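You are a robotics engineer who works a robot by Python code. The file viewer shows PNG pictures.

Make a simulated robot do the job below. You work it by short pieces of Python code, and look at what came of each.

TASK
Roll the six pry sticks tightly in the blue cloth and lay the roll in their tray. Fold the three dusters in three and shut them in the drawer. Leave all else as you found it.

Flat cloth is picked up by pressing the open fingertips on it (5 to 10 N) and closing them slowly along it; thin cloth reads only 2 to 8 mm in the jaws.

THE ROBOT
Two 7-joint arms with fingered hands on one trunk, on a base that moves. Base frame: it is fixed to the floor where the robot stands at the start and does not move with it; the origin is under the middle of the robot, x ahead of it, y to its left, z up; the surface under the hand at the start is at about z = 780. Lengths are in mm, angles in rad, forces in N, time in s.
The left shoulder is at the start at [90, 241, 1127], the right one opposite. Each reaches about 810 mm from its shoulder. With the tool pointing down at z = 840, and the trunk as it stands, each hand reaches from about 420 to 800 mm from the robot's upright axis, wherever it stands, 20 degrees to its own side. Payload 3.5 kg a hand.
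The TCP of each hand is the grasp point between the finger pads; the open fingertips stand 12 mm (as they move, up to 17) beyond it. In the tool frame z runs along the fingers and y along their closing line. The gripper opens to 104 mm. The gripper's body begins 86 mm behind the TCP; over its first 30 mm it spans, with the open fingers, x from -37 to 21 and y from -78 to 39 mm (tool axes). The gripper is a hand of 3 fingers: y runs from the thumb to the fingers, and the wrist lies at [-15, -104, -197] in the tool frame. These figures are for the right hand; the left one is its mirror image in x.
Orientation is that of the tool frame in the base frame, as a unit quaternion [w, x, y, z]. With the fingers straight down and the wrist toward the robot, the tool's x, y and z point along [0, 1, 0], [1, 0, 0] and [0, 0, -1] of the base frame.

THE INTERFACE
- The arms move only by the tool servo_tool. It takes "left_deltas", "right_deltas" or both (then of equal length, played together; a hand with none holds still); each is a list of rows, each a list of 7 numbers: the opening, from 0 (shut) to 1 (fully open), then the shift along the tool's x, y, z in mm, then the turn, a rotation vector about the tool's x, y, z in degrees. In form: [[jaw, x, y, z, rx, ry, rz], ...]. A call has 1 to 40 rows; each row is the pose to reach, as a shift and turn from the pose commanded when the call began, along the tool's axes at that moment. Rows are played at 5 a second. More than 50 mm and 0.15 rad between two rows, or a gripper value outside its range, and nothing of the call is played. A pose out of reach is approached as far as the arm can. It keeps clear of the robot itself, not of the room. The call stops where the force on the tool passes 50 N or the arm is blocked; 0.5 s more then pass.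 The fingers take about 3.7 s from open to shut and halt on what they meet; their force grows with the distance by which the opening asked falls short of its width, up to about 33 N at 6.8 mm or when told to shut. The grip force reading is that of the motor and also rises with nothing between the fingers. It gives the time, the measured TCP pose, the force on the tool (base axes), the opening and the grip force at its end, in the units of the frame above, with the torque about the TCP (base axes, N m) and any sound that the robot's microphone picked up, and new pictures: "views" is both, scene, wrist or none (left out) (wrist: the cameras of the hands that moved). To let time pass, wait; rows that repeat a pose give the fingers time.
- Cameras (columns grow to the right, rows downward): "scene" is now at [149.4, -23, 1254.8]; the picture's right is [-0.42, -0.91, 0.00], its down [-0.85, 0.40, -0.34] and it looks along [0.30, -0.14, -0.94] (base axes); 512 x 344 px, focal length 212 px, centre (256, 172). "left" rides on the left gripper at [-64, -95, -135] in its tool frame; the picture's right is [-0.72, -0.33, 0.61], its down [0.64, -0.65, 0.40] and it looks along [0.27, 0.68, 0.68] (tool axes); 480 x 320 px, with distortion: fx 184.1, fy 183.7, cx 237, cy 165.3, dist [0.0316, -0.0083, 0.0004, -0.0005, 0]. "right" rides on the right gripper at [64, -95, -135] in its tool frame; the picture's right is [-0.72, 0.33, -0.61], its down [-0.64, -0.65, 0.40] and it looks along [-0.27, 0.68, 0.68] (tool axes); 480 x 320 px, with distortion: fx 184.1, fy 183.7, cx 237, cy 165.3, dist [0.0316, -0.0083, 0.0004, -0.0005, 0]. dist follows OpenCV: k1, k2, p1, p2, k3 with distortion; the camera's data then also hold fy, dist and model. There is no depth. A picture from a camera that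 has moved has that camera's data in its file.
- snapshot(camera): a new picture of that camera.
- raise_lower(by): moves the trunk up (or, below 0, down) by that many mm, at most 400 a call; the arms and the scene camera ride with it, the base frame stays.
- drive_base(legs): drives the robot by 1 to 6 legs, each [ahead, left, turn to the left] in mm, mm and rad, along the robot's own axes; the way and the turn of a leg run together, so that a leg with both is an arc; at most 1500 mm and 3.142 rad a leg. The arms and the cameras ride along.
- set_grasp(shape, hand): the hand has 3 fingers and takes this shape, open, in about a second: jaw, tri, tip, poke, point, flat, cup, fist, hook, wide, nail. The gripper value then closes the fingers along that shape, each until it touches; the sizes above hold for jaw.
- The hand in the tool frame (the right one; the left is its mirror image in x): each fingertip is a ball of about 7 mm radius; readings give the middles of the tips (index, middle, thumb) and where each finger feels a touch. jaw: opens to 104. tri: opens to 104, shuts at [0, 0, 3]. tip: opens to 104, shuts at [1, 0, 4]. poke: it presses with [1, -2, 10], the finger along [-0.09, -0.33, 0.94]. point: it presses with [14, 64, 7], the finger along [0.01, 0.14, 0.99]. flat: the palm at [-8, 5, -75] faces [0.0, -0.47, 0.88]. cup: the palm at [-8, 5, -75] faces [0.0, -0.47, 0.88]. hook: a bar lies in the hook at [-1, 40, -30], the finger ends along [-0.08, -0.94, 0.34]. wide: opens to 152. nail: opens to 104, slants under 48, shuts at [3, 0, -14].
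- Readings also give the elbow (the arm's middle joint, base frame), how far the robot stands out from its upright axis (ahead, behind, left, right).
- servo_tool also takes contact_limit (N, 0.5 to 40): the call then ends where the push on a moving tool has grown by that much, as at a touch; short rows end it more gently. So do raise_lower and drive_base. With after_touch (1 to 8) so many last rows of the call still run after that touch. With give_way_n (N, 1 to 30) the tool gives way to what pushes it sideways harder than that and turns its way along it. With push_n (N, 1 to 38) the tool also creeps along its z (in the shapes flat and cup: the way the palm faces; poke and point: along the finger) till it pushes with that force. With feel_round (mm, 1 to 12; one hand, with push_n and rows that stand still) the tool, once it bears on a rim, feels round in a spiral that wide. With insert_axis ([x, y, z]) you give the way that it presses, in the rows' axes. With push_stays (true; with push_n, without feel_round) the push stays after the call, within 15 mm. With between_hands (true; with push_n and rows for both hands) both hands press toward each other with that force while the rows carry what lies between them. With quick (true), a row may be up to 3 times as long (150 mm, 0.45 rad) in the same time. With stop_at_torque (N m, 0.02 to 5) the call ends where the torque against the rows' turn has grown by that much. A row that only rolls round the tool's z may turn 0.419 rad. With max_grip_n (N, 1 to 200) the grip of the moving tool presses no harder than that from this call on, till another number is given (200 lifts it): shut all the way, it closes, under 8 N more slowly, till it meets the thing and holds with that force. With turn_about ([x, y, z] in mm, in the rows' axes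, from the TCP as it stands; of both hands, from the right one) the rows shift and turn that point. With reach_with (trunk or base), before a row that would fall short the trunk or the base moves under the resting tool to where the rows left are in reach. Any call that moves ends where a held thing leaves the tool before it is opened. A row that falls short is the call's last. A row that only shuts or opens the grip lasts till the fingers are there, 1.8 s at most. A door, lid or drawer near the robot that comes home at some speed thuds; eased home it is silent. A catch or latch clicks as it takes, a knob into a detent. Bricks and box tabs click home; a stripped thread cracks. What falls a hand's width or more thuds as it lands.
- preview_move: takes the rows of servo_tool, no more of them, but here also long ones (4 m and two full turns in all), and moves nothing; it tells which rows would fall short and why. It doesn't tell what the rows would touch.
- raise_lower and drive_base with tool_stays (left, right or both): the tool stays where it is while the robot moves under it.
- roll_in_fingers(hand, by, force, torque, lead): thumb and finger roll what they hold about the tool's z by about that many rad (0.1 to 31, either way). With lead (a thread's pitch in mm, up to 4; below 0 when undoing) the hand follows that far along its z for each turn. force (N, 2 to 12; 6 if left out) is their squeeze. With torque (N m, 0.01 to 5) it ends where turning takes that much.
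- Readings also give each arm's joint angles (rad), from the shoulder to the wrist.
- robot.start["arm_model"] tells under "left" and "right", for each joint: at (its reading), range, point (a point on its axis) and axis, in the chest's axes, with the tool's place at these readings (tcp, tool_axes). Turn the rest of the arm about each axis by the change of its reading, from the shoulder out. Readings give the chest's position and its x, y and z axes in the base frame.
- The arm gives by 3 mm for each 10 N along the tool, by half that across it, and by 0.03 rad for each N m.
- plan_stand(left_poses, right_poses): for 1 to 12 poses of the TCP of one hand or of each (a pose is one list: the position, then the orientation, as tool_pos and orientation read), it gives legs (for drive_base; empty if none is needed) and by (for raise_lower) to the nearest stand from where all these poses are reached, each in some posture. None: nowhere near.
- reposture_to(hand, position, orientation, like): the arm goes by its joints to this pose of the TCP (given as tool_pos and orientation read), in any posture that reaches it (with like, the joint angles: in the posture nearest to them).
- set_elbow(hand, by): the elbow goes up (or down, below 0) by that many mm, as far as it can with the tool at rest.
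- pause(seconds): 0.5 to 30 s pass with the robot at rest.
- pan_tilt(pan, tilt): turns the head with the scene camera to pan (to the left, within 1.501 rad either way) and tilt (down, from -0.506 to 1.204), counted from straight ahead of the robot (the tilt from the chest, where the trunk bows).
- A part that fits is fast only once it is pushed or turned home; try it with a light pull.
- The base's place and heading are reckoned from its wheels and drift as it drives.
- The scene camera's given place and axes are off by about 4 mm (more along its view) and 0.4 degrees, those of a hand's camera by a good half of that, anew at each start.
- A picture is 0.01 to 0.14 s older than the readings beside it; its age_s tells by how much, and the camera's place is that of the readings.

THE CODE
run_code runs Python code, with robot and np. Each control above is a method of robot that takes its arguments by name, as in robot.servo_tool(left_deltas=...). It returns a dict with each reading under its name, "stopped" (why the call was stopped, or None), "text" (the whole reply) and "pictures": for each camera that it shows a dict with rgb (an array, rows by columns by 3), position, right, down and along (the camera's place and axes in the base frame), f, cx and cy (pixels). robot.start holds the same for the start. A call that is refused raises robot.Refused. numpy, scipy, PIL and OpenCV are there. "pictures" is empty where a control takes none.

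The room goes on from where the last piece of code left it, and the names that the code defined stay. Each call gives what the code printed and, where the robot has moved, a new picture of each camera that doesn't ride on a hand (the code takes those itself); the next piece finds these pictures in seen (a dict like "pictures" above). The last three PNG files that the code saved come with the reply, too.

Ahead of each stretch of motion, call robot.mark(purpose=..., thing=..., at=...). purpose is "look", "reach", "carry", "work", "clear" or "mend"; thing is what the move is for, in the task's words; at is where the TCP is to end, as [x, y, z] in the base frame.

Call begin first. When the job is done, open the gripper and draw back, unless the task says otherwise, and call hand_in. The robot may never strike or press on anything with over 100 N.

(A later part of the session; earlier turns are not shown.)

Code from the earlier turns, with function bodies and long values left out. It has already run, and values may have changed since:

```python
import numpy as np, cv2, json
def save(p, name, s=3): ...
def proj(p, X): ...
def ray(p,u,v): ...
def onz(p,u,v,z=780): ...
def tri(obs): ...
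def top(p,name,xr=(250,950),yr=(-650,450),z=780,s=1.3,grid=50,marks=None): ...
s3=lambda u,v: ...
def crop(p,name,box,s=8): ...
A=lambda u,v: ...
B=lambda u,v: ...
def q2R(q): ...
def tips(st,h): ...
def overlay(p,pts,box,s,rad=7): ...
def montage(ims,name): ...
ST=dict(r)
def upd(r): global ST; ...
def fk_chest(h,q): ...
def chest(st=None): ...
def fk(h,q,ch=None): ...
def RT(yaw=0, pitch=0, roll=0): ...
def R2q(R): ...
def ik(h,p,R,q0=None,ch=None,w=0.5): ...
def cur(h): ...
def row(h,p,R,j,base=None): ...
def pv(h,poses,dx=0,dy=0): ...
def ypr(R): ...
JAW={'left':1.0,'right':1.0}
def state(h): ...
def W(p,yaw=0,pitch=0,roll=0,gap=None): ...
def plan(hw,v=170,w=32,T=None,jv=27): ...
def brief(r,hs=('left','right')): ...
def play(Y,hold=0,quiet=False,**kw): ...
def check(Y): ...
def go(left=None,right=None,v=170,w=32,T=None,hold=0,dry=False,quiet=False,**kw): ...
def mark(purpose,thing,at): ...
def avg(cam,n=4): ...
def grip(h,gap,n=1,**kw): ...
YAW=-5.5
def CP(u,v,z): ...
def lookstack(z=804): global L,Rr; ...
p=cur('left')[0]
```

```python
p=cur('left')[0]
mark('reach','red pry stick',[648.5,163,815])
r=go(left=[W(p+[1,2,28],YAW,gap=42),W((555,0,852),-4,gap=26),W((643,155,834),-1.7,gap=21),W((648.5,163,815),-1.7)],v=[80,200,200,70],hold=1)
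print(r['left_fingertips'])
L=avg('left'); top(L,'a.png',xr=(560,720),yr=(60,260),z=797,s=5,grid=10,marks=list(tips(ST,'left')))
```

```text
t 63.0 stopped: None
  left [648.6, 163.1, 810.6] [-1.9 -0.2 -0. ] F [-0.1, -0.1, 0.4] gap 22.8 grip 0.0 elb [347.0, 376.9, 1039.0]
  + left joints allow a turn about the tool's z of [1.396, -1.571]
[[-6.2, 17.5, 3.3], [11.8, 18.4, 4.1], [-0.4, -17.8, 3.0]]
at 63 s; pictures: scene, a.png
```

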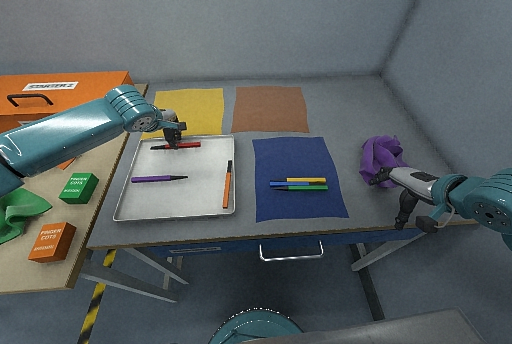

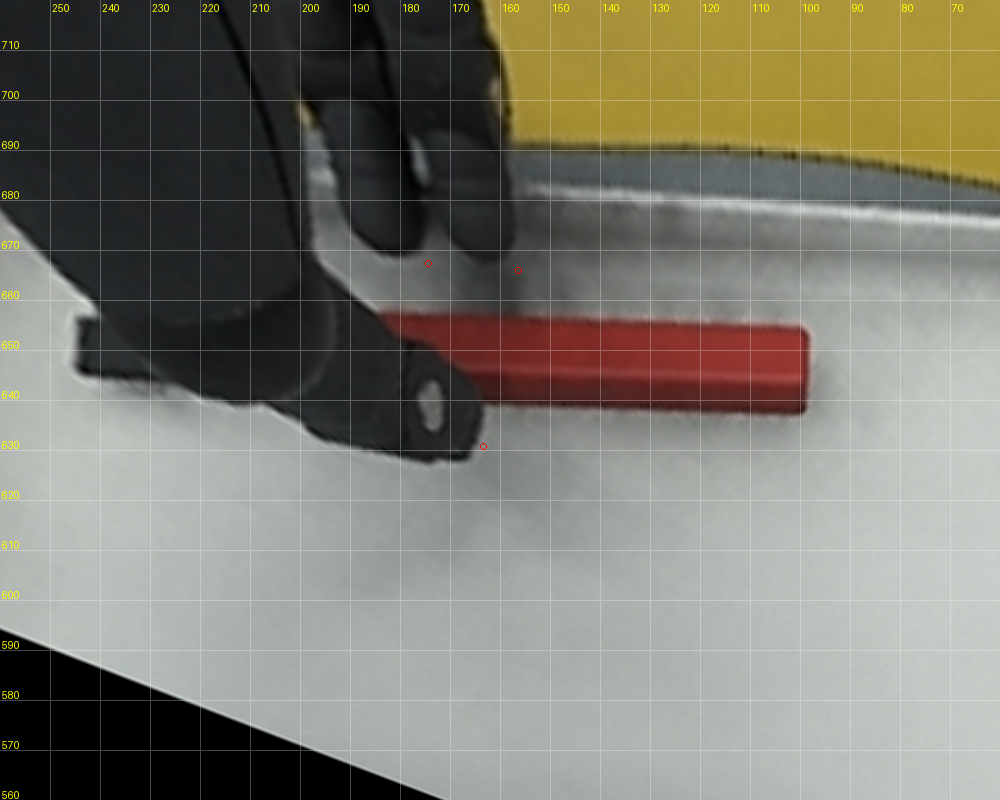

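```python
def cmd_off(h):
    r=robot.preview_move(**{h+'_deltas':[[JAW[h],0,0,0,0,0,0]]})
    k=[k for k in r if k.startswith(h+' fingertips at')][0]
    return (np.array(r[k])-tips(ST,h)).mean(0)
print(cmd_off('left'))
mark('reach','red pry stick',[648,163,800.3])
r=go(left=[W((647.8,163,800.3),-1.7)],T=[0.9],contact_limit=4)
r=grip('left',0,1,max_grip_n=8)
SY=-7.0
su=np.array([np.cos(np.radians(SY)),np.sin(np.radians(SY)),0]); sv=np.array([-su[1],su[0],0])
def SP(u,v,z): return np.array([465.3,-162,0])+u*su+v*sv+[0,0,z]
if r['left_finger_gap']>6:
    tgt=SP(12.3,-11,812)
    mark('carry','red pry stick',tgt)
    r=go(left=[W((644,157,832),-2),W((560,0,852),-4),W(tgt+[3,8,20],SY),W(tgt,SY)],v=[80,200,200,60],hold=1)
    lookstack(809)
```

```text
[-0.67885321  0.37224833 -0.78286819]
t 64.3 stopped: None
  left [647.5, 162.8, 800.7] [-1.5 -0.1  0.1] F [-0.4, -0.1, 1.4] gap 22.8 grip 0.1 elb [346.0, 375.0, 1034.0]
  + left_touch [None, [11.3, 30.8, 3.0], None]
  + left joints allow a turn about the tool's z of [1.396, -1.396]
t 65.7 stopped: None
  left [647.5, 162.8, 800.0] [-1.5 -0.1  0.1] F [0.3, 0.1, 0.5] gap 9.3 grip 8.3 elb [346.0, 375.0, 1034.0]
  + left_mean force [0.21, -0.03, 0.72]
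  + left_touch [[-5.4, 6.3, 4.3], [11.1, 6.7, 4.0], [-0.1, -7.3, 3.8]]
  + right_mean force [0.94, 0.64, 0.12]
  + left joints allow a turn about the tool's z of [1.396, -1.396]
t 69.1 stopped: None
  left [475.3, -173.6, 813.3] [-7.   0.2 -0.2] F [0.1, 0.1, 0.2] gap 8.4 grip 8.2 elb [353.0, 133.0, 1020.0]
  + left_touch [[-6.5, 5.0, 4.5], [11.8, 6.0, 4.3], [0.1, -6.7, 3.7]]
  + left joints allow a turn about the tool's z of [1.92, -0.349]
at 69 s; pictures: scene, b.png, c.png
```

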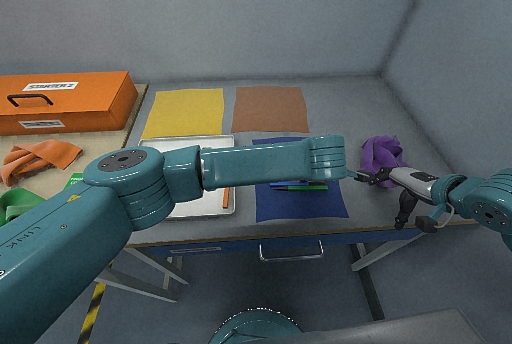

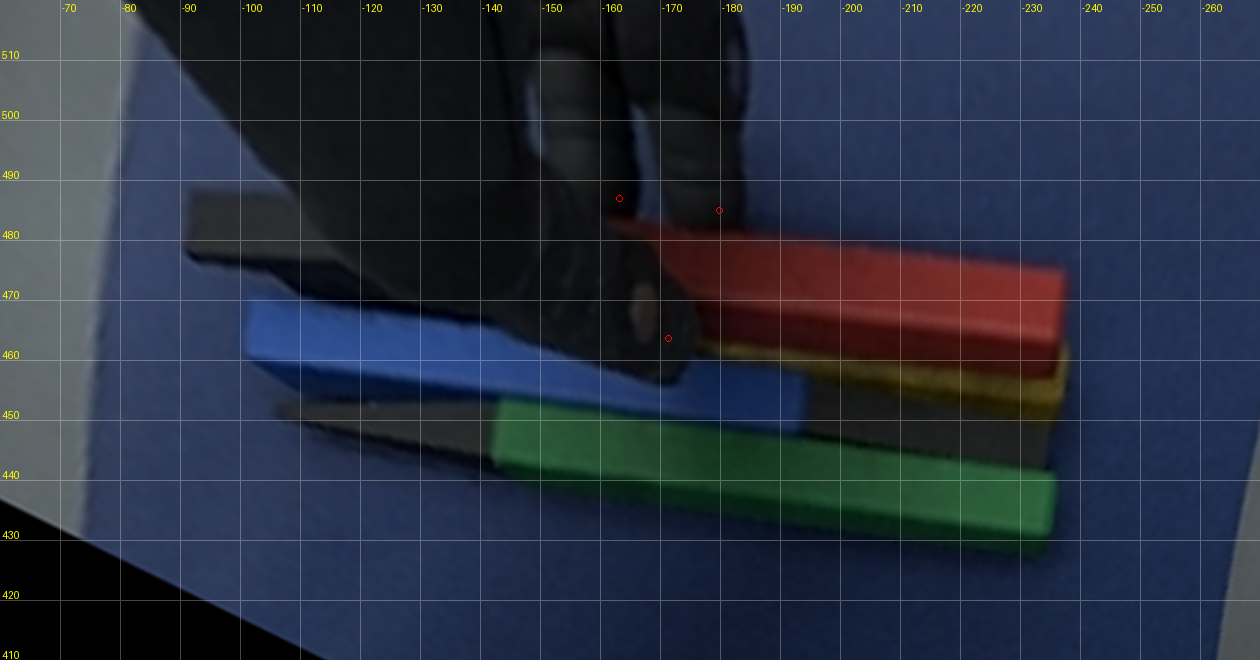

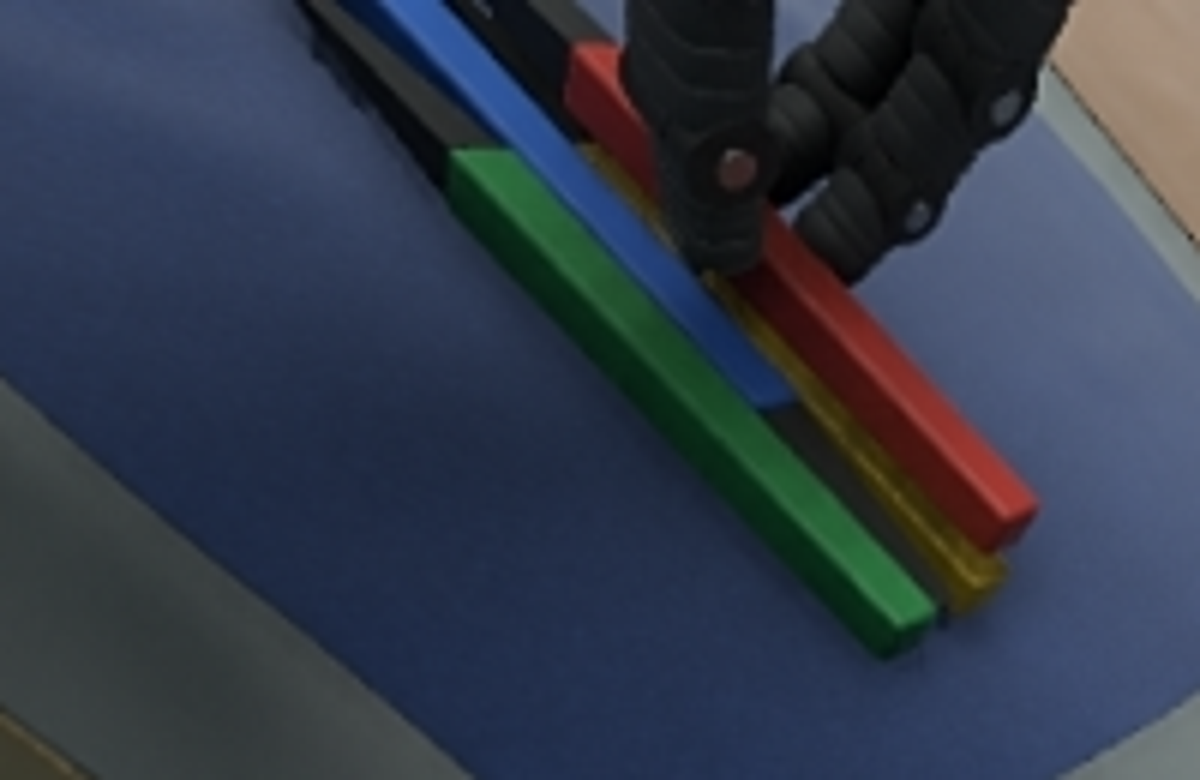

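```python
p=cur('left')[0]
mark('carry','red pry stick',[p[0],p[1],809])
r=go(left=[W([p[0]+0.5,p[1],805],SY)],T=[0.8],contact_limit=3)
p=cur('left')[0]
mark('clear','red pry stick',p+[0,0,25])
r=grip('left',21)
mark('reach','purple pry stick',[536,219,800.3])
r=go(left=[W(p+[1,2,26],SY),W((505,20,852),-5,gap=24),W((533,211,834),-3.6),W((536,219,815),-3.6)],v=[80,200,200,70])
L=avg('left'); top(L,'a.png',xr=(480,600),yr=(110,310),z=797,s=5,grid=10,marks=list(tips(ST,'left')))
Rr=avg('right'); crop(Rr,'c.png',(20,0,220,130),6)
```

```text
t 70.4 stopped: stopped in row 4 (left hand): the force on the tool changed by as much as was asked; the commanded pose now lies on the row's line, as far along as the tool got
  left [475.7, -174.2, 808.3] [-7.   0.3 -0.2] F [-0.3, -0.1, 1.7] gap 8.4 grip 7.7 elb [351.0, 133.0, 1017.0]
  + left_touch [[-6.0, 5.5, 3.7], [11.8, 5.2, 3.3], [0.0, -7.2, 4.2]]
  + left joints allow a turn about the tool's z of [1.92, -0.349]
  + stopped in row 4 (left hand) the force on the tool changed by as much as was asked; the commanded pose now lies on the row's line, as far along as the tool got
t 71.6 stopped: None
  left [475.9, -174.0, 807.8] [-7.   0.2 -0.2] F [-0.1, -0.1, 0.3] gap 20.1 grip 0.0 elb [351.0, 133.0, 1017.0]
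  + left_mean force [-0.17, -0.09, 1.18]
  + right_mean force [-0.17, -0.39, -0.53]
  + left joints allow a turn about the tool's z of [1.92, -0.349]
t 75.1 stopped: None
  left [536.8, 219.1, 815.6] [-3.7 -0.2 -0. ] F [0.0, 0.0, 0.1] gap 22.8 grip 0.1 elb [274.0, 468.0, 1049.0]
  + left joints allow a turn about the tool's z of [3.491, -2.269]
at 75 s; pictures: scene, a.png, c.png
```

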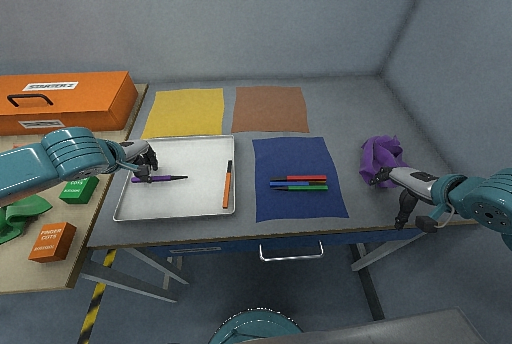

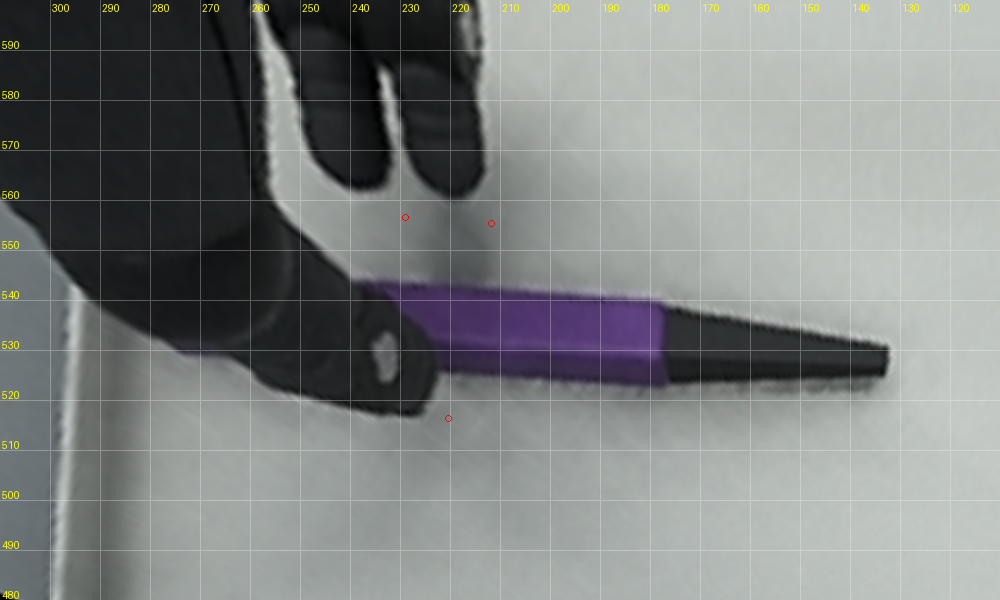

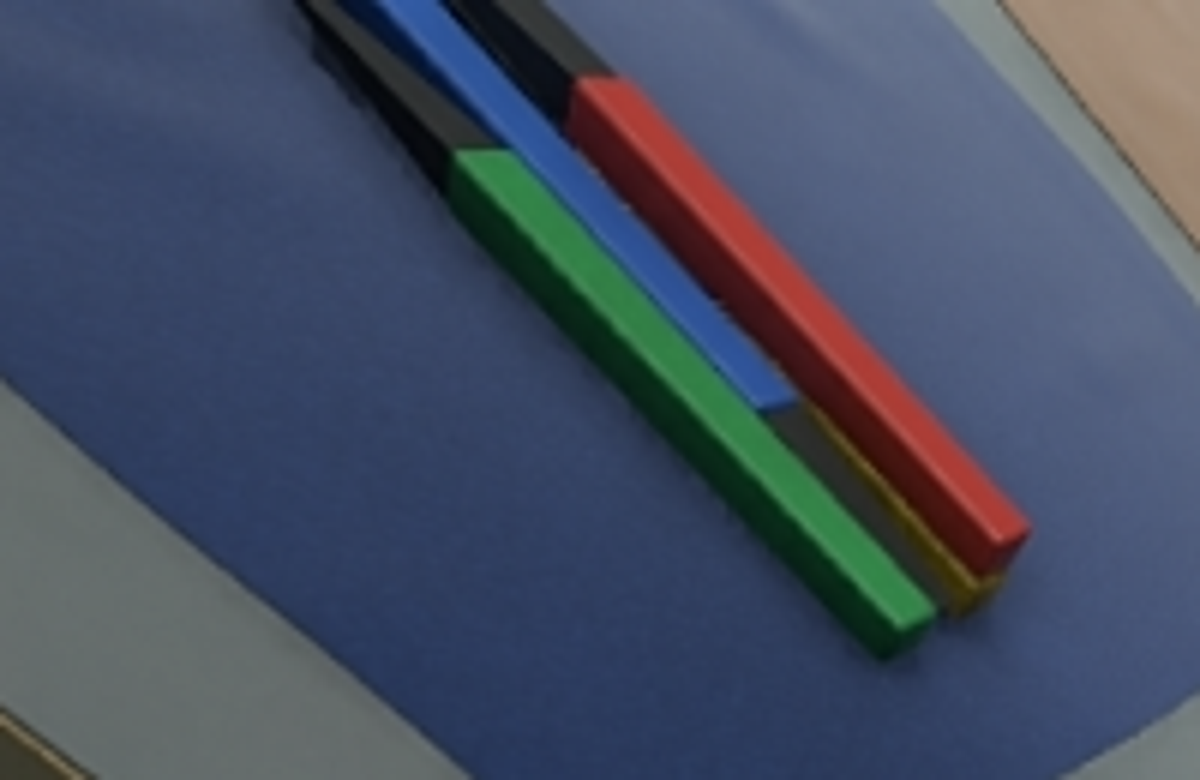

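```python
mark('reach','purple pry stick',[537,219,800.3])
r=go(left=[W((537,219,800.0),-3.6)],T=[0.8])
r=grip('left',0,1,max_grip_n=8)
if r['left_finger_gap']>6:
    tgt=SP(-1.5,12,820.5)
    mark('carry','purple pry stick',tgt)
    r=go(left=[W((533,212,832),-4),W((500,20,856),-6),W(tgt+[1,8,18],SY-2),W(tgt,SY-2)],v=[80,200,200,60],hold=1,max_grip_n=3.5)
    lookstack(818)
```

```text
t 76.1 stopped: None
  left [537.0, 219.1, 800.2] [-3.7 -0.2  0.1] F [0.0, -0.2, 0.4] gap 22.8 grip 0.0 elb [274.0, 466.0, 1041.0]
  + left joints allow a turn about the tool's z of [3.491, -2.269]
t 77.6 stopped: None
  left [536.9, 219.1, 800.0] [-3.6 -0.1  0.1] F [-0.1, -0.2, 0.5] gap 7.8 grip 7.8 elb [274.0, 466.0, 1041.0]
  + left_mean force [0.2, -0.2, 0.61]
  + left_touch [[-4.9, 4.0, 3.7], [11.7, 4.6, 3.9], [0.2, -7.7, 4.6]]
  + right_mean force [-0.15, -0.36, -0.22]
  + left joints allow a turn about the tool's z of [3.491, -2.269]
t 80.9 stopped: None
  left [464.9, -150.1, 820.1] [-9.2  0.1  0.1] F [0.0, -0.3, 0.2] gap 6.3 grip 3.2 elb [360.0, 161.0, 1014.0]
  + left_touch [[-6.1, 4.7, 4.9], [12.2, 5.1, 3.7], [-0.4, -8.6, 3.6]]
  + left joints allow a turn about the tool's z of [2.269, -0.524]
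at 81 s; pictures: scene, b.png, c.png
```

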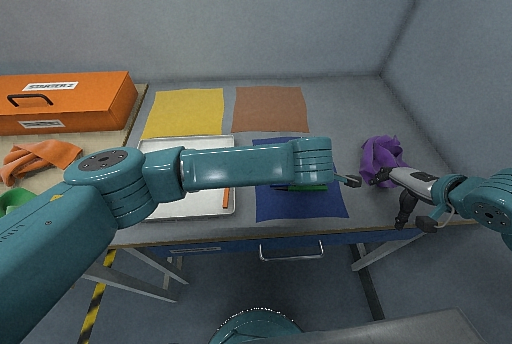

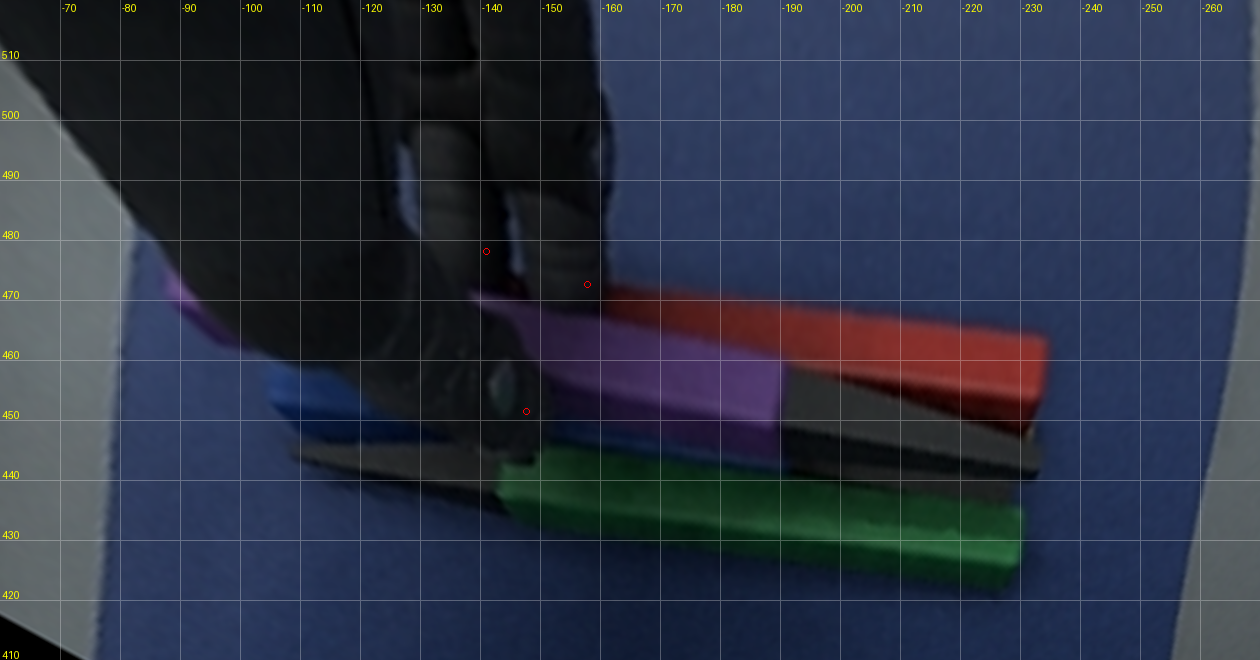

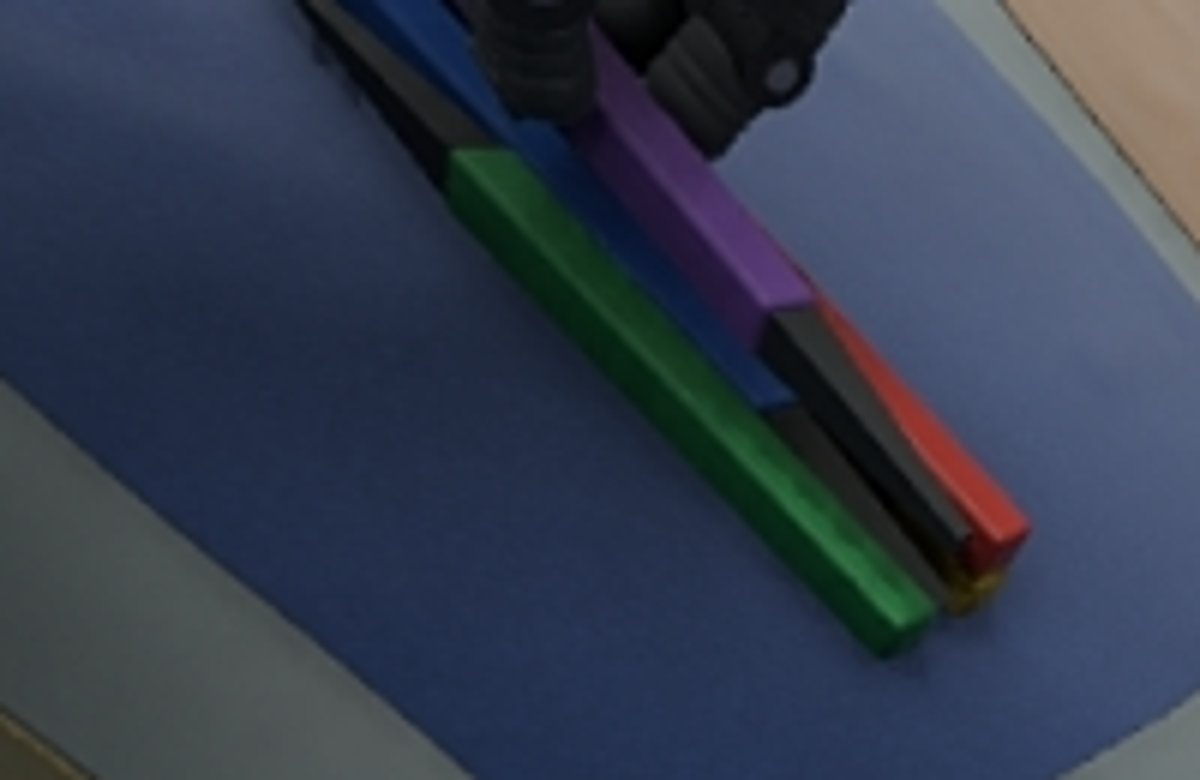

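```python
p=cur('left')[0]; q=p+[1.5,0,-0.8]
mark('carry','purple pry stick',q)
r=go(left=[W(q,-5.0)],T=[0.6])
mark('clear','purple pry stick',q+[0,0,25])
r=grip('left',21,max_grip_n=8)
mark('reach','orange pry stick',[462,36,816])
r=go(left=[W(q+[0,2,25],-9),W((465,-50,860),-52,gap=25),W((462,30,838),-93),W((462,36,816),-98.7)],v=[80,200,200,70],w=38,hold=1)
print(r['left_fingertips'])
L=avg('left'); top(L,'a.png',xr=(400,590),yr=(-20,100),z=797,s=6,grid=10,marks=list(tips(ST,'left')))
Rr=avg('right'); crop(Rr,'c.png',(20,0,220,130),6)
S=avg('scene'); top(S,'b.png',xr=(400,590),yr=(-280,100),z=800,s=3.5,grid=20)
```

```text
t 81.8 stopped: None
  left [466.4, -149.9, 819.9] [-4.9  0.2  0. ] F [0.2, -0.2, -0.2] gap 6.3 grip 3.0 elb [359.0, 154.0, 1016.0]
  + left_touch [[-5.4, 4.0, 5.0], [11.0, 4.8, 4.0], [-0.5, -7.6, 3.7]]
  + left joints allow a turn about the tool's z of [2.269, -0.524]
t 83.2 stopped: None
  left [466.4, -149.9, 819.8] [-4.9  0.2  0. ] F [-0.2, -0.1, 0.2] gap 21.6 grip 0.0 elb [359.0, 154.0, 1016.0]
  + left_mean force [-0.04, -0.22, 0.08]
  + right_mean force [0.05, -0.31, -0.56]
  + left joints allow a turn about the tool's z of [2.269, -0.524]
t 87.0 stopped: None
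  left [461.9, 35.8, 815.3] [-98.8   0.4   0.1] F [0.2, -0.2, 0.2] gap 25.2 grip 0.1 elb [347.0, 375.0, 1038.0]
  + left joints allow a turn about the tool's z of [2.443, -3.142]
[[-5.5, 20.4, 4.2], [11.4, 18.9, 2.9], [0.1, -19.9, 3.0]]
at 87 s; pictures: scene, a.png, c.png, b.png
```

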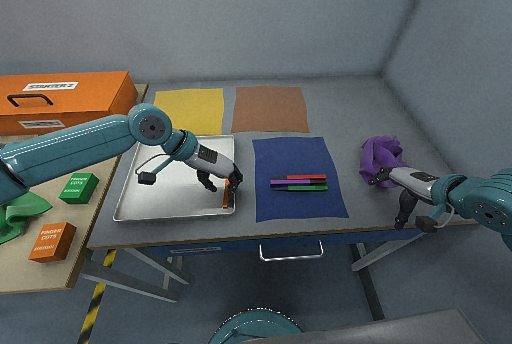

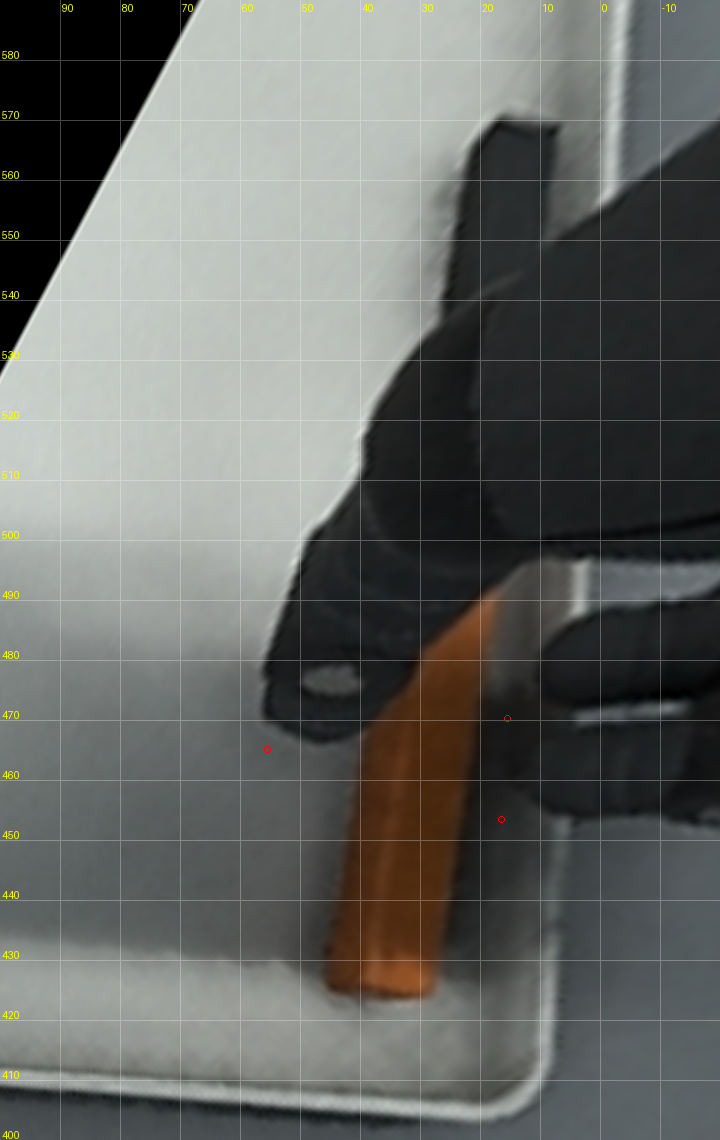

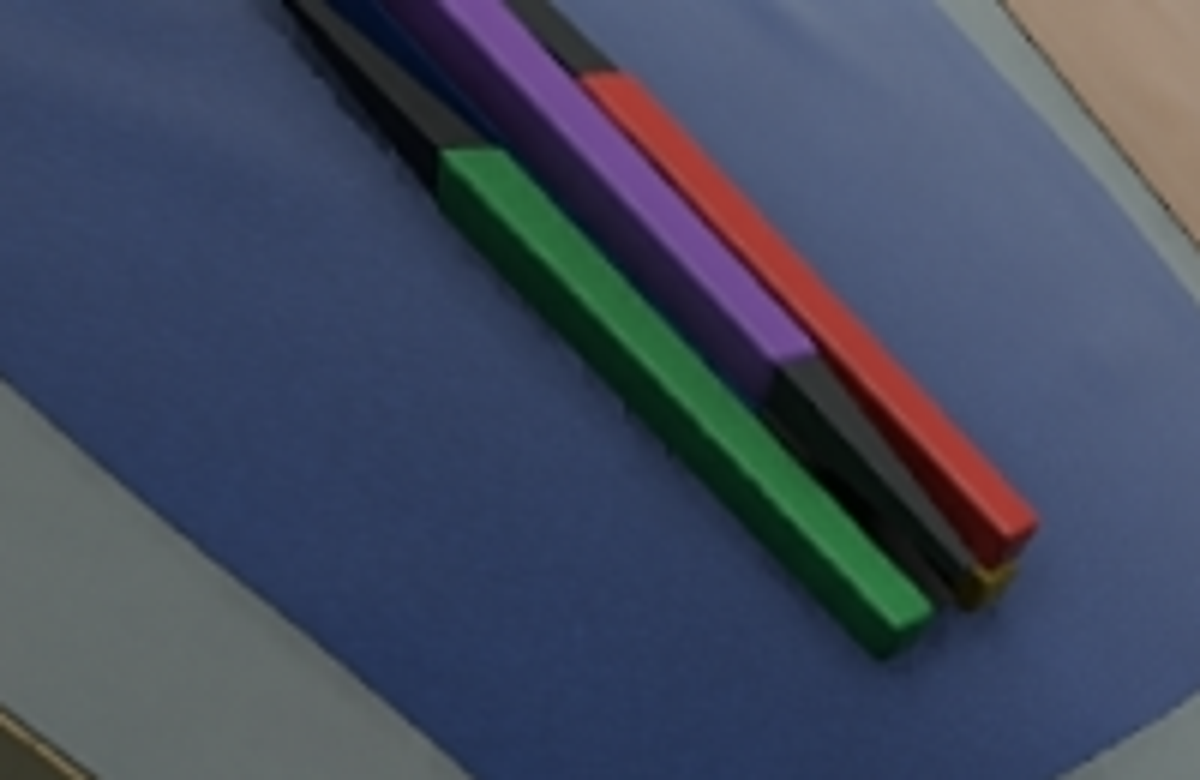

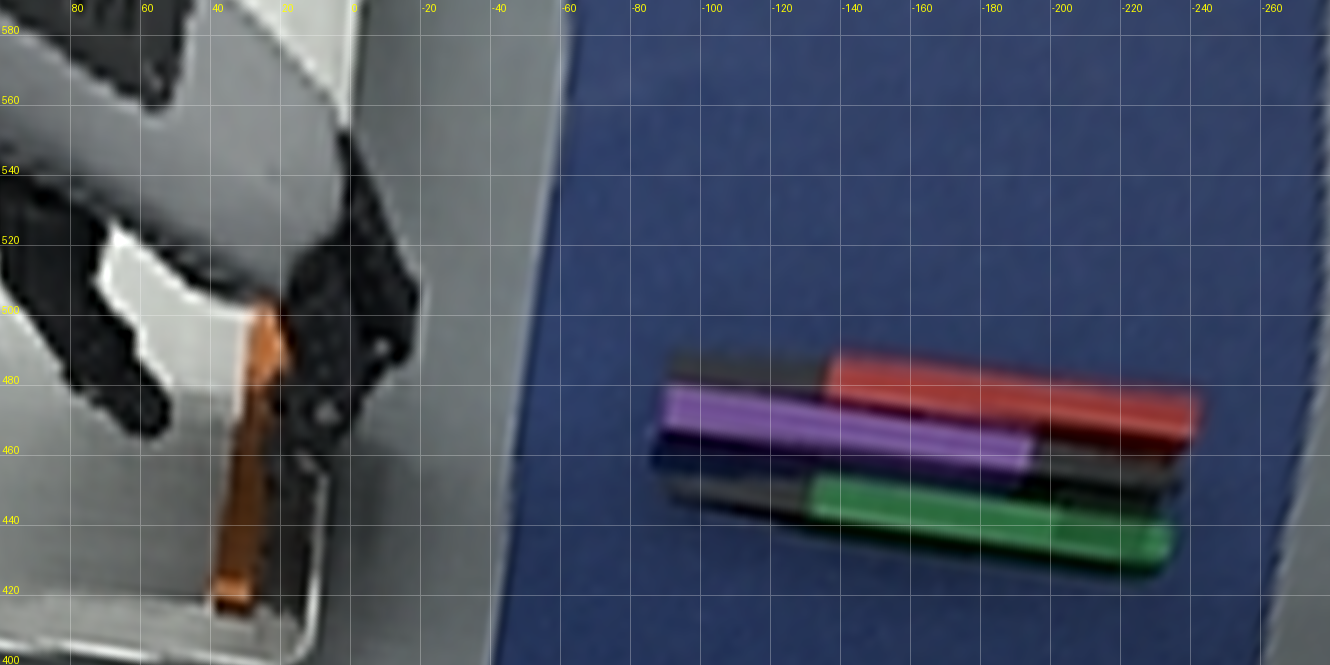

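```python
mark('reach','orange pry stick',[467,44,800.3])
r=go(left=[W((465,34,809.5),-98.7),W((466,39,804),-98.7),W((467,45,800.3),-98.7)],T=[0.5,0.5,0.6],contact_limit=5)
print(r['left_fingertips'])
L=avg('left'); top(L,'a.png',xr=(400,590),yr=(-20,100),z=797,s=6,grid=10,marks=list(tips(ST,'left')))
```

```text
t 88.9 stopped: stopped in row 7 (left hand): the force on the tool changed by as much as was asked; the commanded pose now lies on the row's line, as far along as the tool got
  left [465.6, 37.8, 805.4] [-98.5   0.1   0. ] F [0.2, -0.4, 1.6] gap 26.4 grip 0.0 elb [346.0, 373.0, 1033.0]
  + left_touch [[-5.3, 15.0, 9.2], [11.3, 15.5, 8.5], None]
  + left joints allow a turn about the tool's z of [2.443, -3.316]
  + stopped in row 7 (left hand) the force on the tool changed by as much as was asked; the commanded pose now lies on the row's line, as far along as the tool got
[[-6.3, 19.1, 4.4], [11.1, 20.0, 4.1], [0.1, -19.9, 3.0]]
at 89 s; pictures: scene, a.png
```

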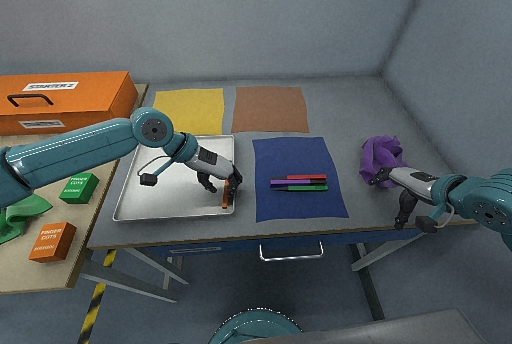

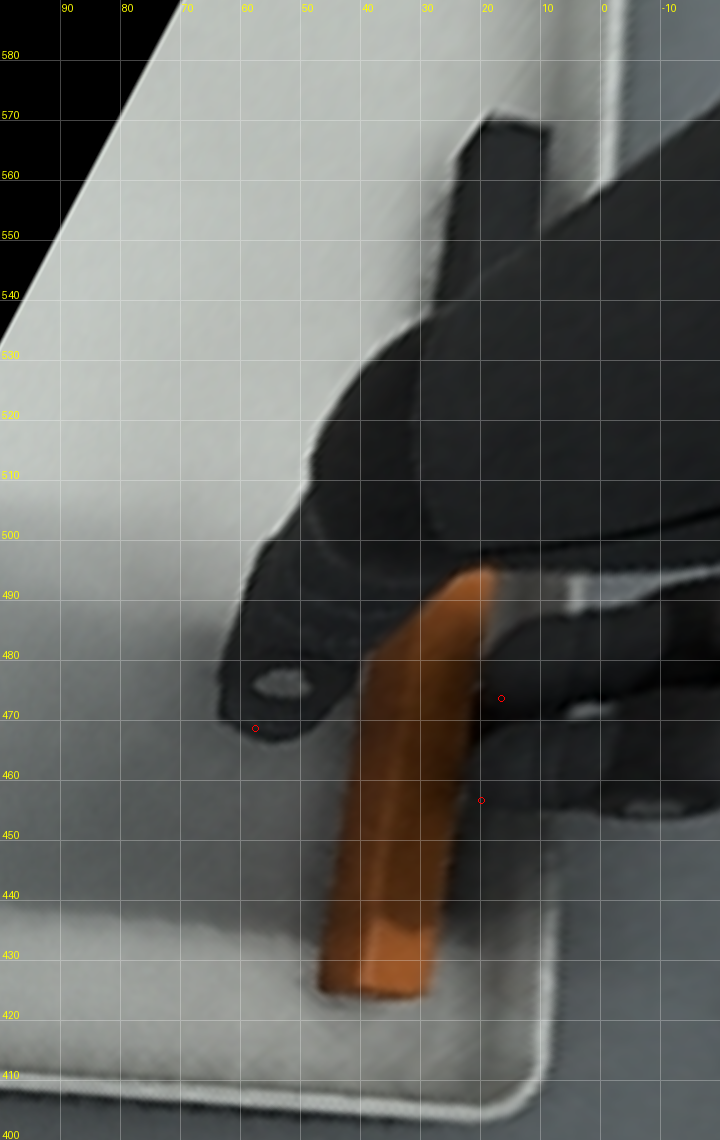

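```python
r=go(left=[W((467,48,805.2),-98.7),W((467,45,803.5),-98.7),W((467,44,800.3),-98.7)],T=[0.7,0.3,0.4],contact_limit=6)
if r['left_tool_pos'][2]<802:
    r=grip('left',0,1,max_grip_n=8)
    L=avg('left'); top(L,'a.png',xr=(400,590),yr=(-20,100),z=797,s=6,grid=10,marks=list(tips(ST,'left')))
    if r['left_finger_gap']>6:
        tgt=SP(-12.5,-75+43,821)
        mark('carry','orange pry stick',tgt)
        r=go(left=[W((466,42,836),-95),W((458,-70,862),-50),W(tgt+[0,8,18],SY-3),W(tgt,SY)],v=[80,200,200,60],w=38,hold=1)
        lookstack(818)
```

```text
t 90.8 stopped: None
  left [466.6, 42.5, 803.3] [-98.6  -0.1   0.2] F [-0.7, -2.0, 6.7] gap 26.4 grip 0.0 elb [344.0, 376.0, 1032.0]
  + left_touch [None, [11.0, 13.6, 6.6], None]
  + left joints allow a turn about the tool's z of [2.443, -3.316]
at 91 s; pictures: scene
```

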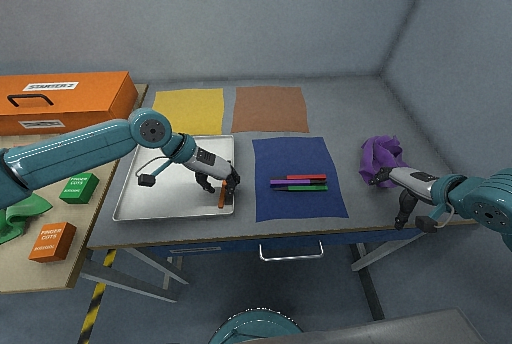

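```python
print(ST['left_fingertips'], cmd_off('left'))
L=avg('left'); top(L,'a.png',xr=(400,590),yr=(-20,100),z=797,s=6,grid=10,marks=list(tips(ST,'left')))
```

```text
[[-5.5, 20.4, 4.2], [11.3, 18.4, 2.6], [0.1, -19.9, 3.0]] [ 0.05110642  1.68444682 -3.69312605]
at 91 s; pictures: scene, a.png
```

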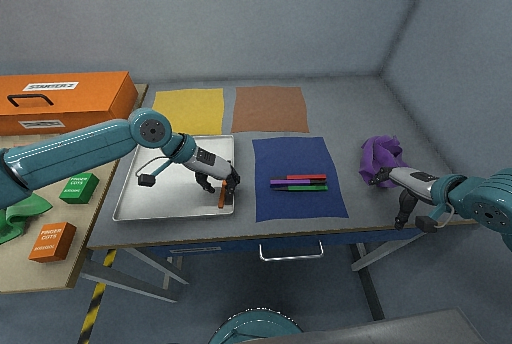

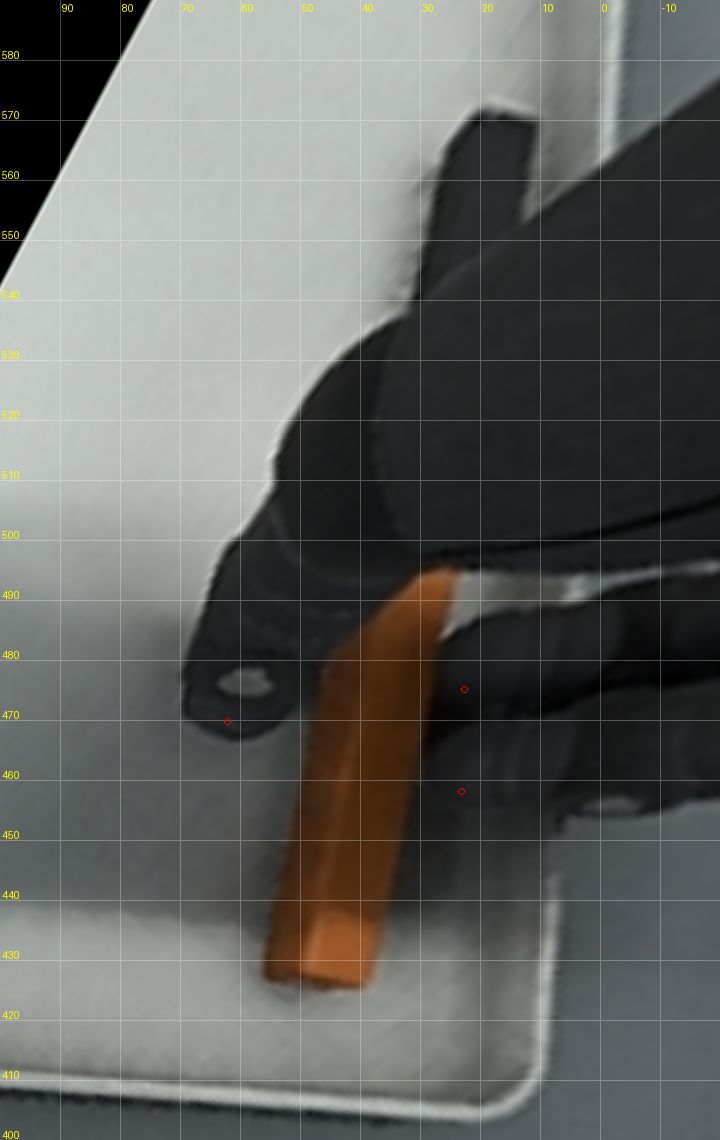

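```python
OFF={'left':np.zeros(3),'right':np.zeros(3)}
def sync():
    for h in OFF:
        try:
            o=cmd_off(h); OFF[h]=o if np.linalg.norm(o)>1.3 else o*0.5
        except Exception as e: OFF[h]=np.zeros(3)
def upd(r):
    global ST
    if 'left_tool_pos' in r: ST=dict(r); sync()
    return r
def cur(h): return np.array(ST[h+'_tool_pos'],float)+OFF[h], q2R(ST[h+'_orientation'])
def meas(h): return np.array(ST[h+'_tool_pos'],float)
sync()
r=go(left=[W((466.6,41,803),-99.5),W((466.6,40.3,800.3),-100)],T=[0.4,0.4])
if r['left_tool_pos'][2]<802.3:
    r=grip('left',0,1,max_grip_n=8)
    L=avg('left'); top(L,'a.png',xr=(400,590),yr=(-20,100),z=797,s=6,grid=10,marks=list(tips(ST,'left')))
    if r['left_finger_gap']>6:
        tgt=SP(-12.5,-75+42,823)
        mark('carry','orange pry stick',tgt)
        r=go(left=[W((466,42,836),-96),W((458,-70,862),-50),W(tgt+[0,8,18],SY-3),W(tgt,SY)],v=[80,200,200,60],w=38,hold=1)
        lookstack(820)
```

```text
t 92.1 stopped: None
  left [467.3, 40.6, 801.6] [-99.8  -0.3  -0.4] F [0.2, 1.2, 2.7] gap 25.5 grip 0.1 elb [346.0, 371.0, 1031.0]
  + left_touch [None, [11.7, 30.8, 3.6], None]
  + left joints allow a turn about the tool's z of [2.443, -3.316]
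t 93.8 stopped: None
  left [467.0, 40.5, 800.4] [-99.8  -0.5  -0.4] F [0.3, -0.1, 0.0] gap 10.8 grip 8.0 elb [347.0, 370.0, 1031.0]
  + left_mean force [0.09, 0.09, 0.66]
  + left_touch [[-4.8, 3.8, 3.4], [10.9, 6.1, 4.0], [0.3, -7.8, 3.1]]
  + right_mean force [-0.07, 0.17, -0.3]
  + left joints allow a turn about the tool's z of [2.443, -3.316]
t 98.0 stopped: None
  left [447.8, -192.8, 823.8] [-7.2  0.  -0.2] F [0.2, 0.2, -0.1] gap 10.5 grip 8.1 elb [346.0, 116.0, 1025.0]
  + left_touch [[-6.4, 3.5, 4.1], [12.1, 5.8, 4.1], [0.3, -7.5, 4.2]]
  + left joints allow a turn about the tool's z of [2.094, -0.175]
at 98 s; pictures: scene, a.png, b.png, c.png
```

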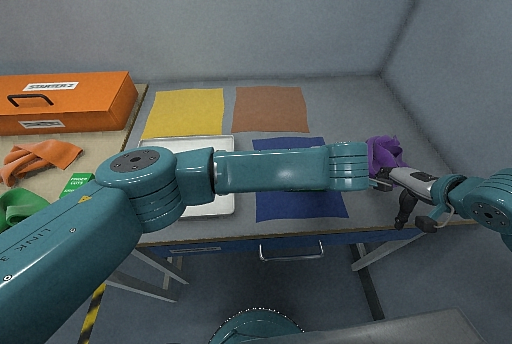

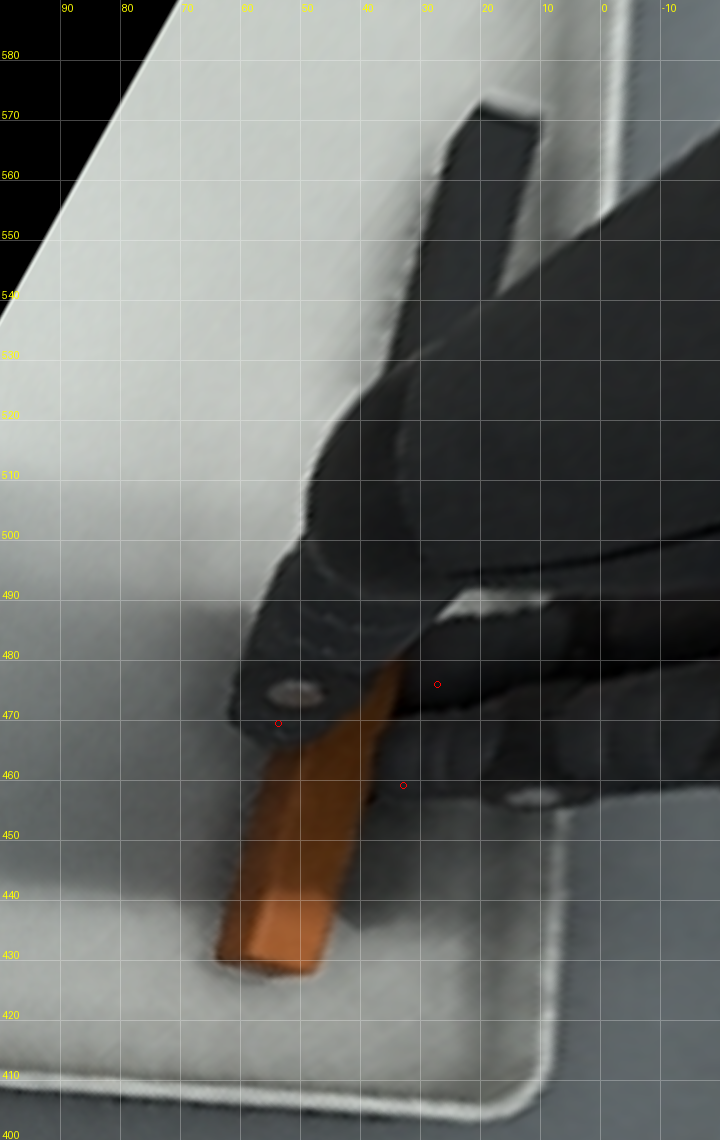

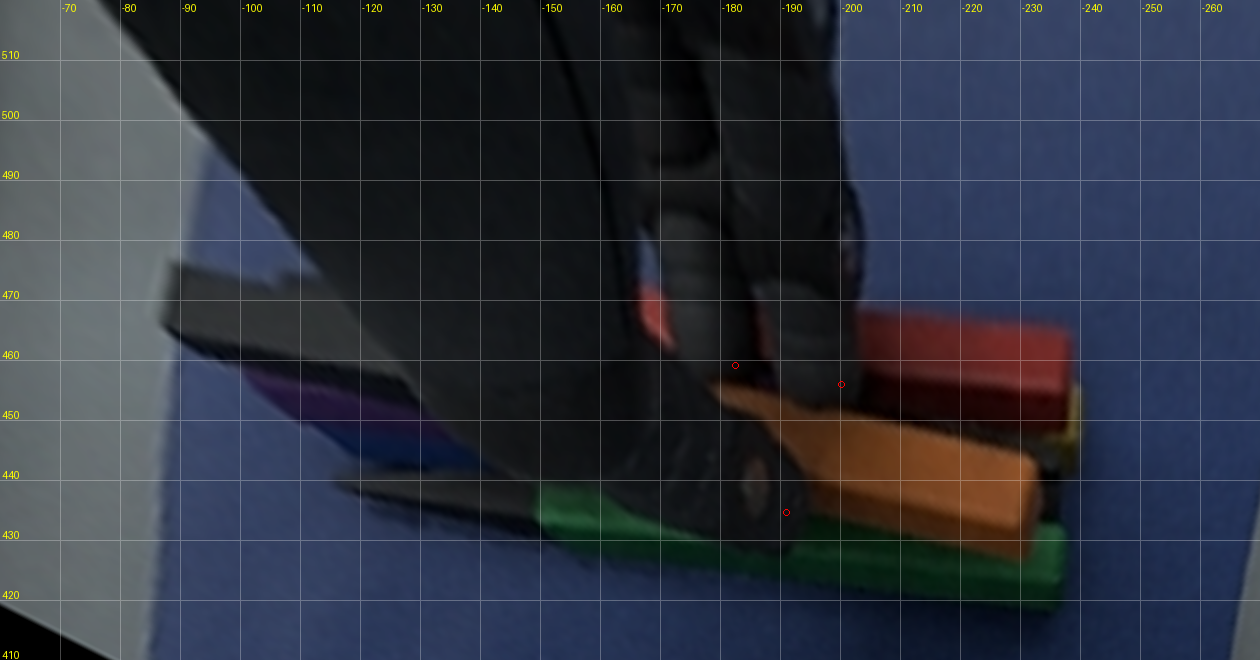

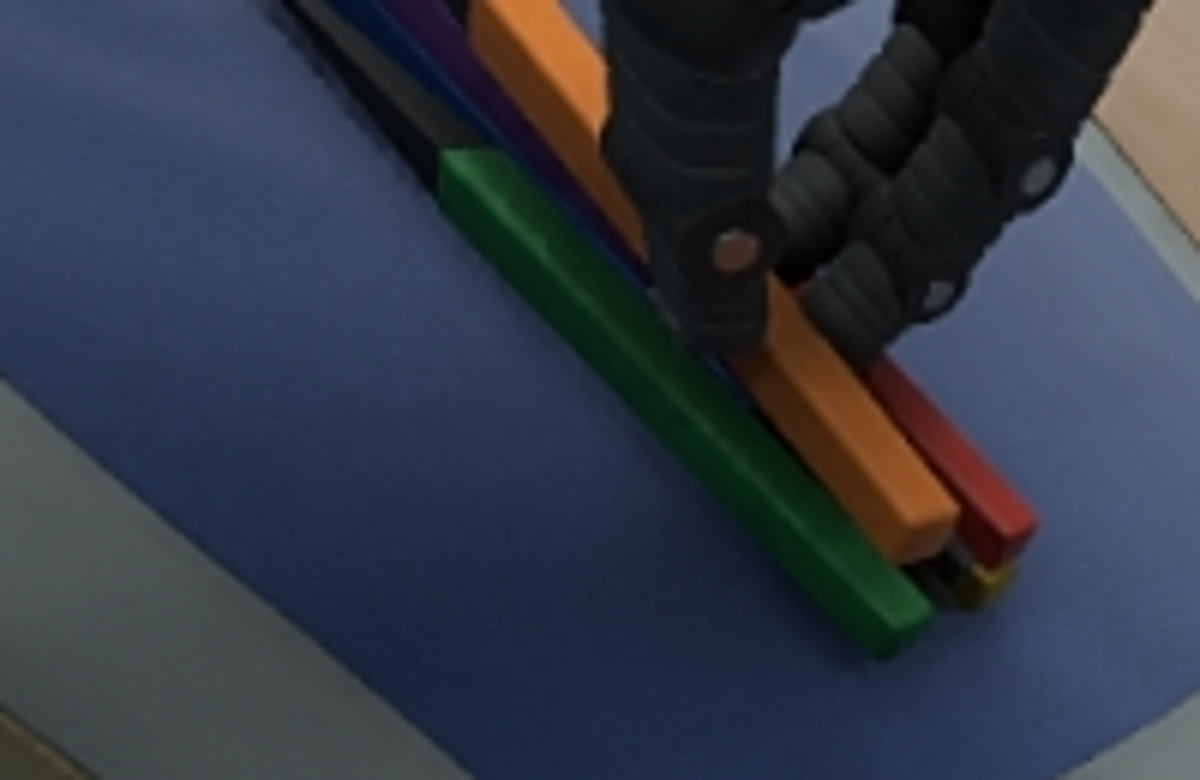

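```python
mark('carry','orange pry stick',[449.8,-196,819.5])
r=go(left=[W((449.6,-196,819.5),-2.0)],T=[0.8],max_grip_n=3.5,hold=1)
lookstack(817)
```

```text
t 99.3 stopped: None
  left [449.0, -195.8, 819.9] [-2.3 -0.1 -0.2] F [-0.4, -0.1, 0.3] gap 8.7 grip 3.4 elb [339.0, 104.0, 1022.0]
  + left_touch [[-6.0, 4.0, 5.8], [11.6, 5.0, 4.3], [-0.4, -8.7, 4.7]]
  + left joints allow a turn about the tool's z of [2.094, 0.0]
at 99 s; pictures: scene, b.png, c.png
```

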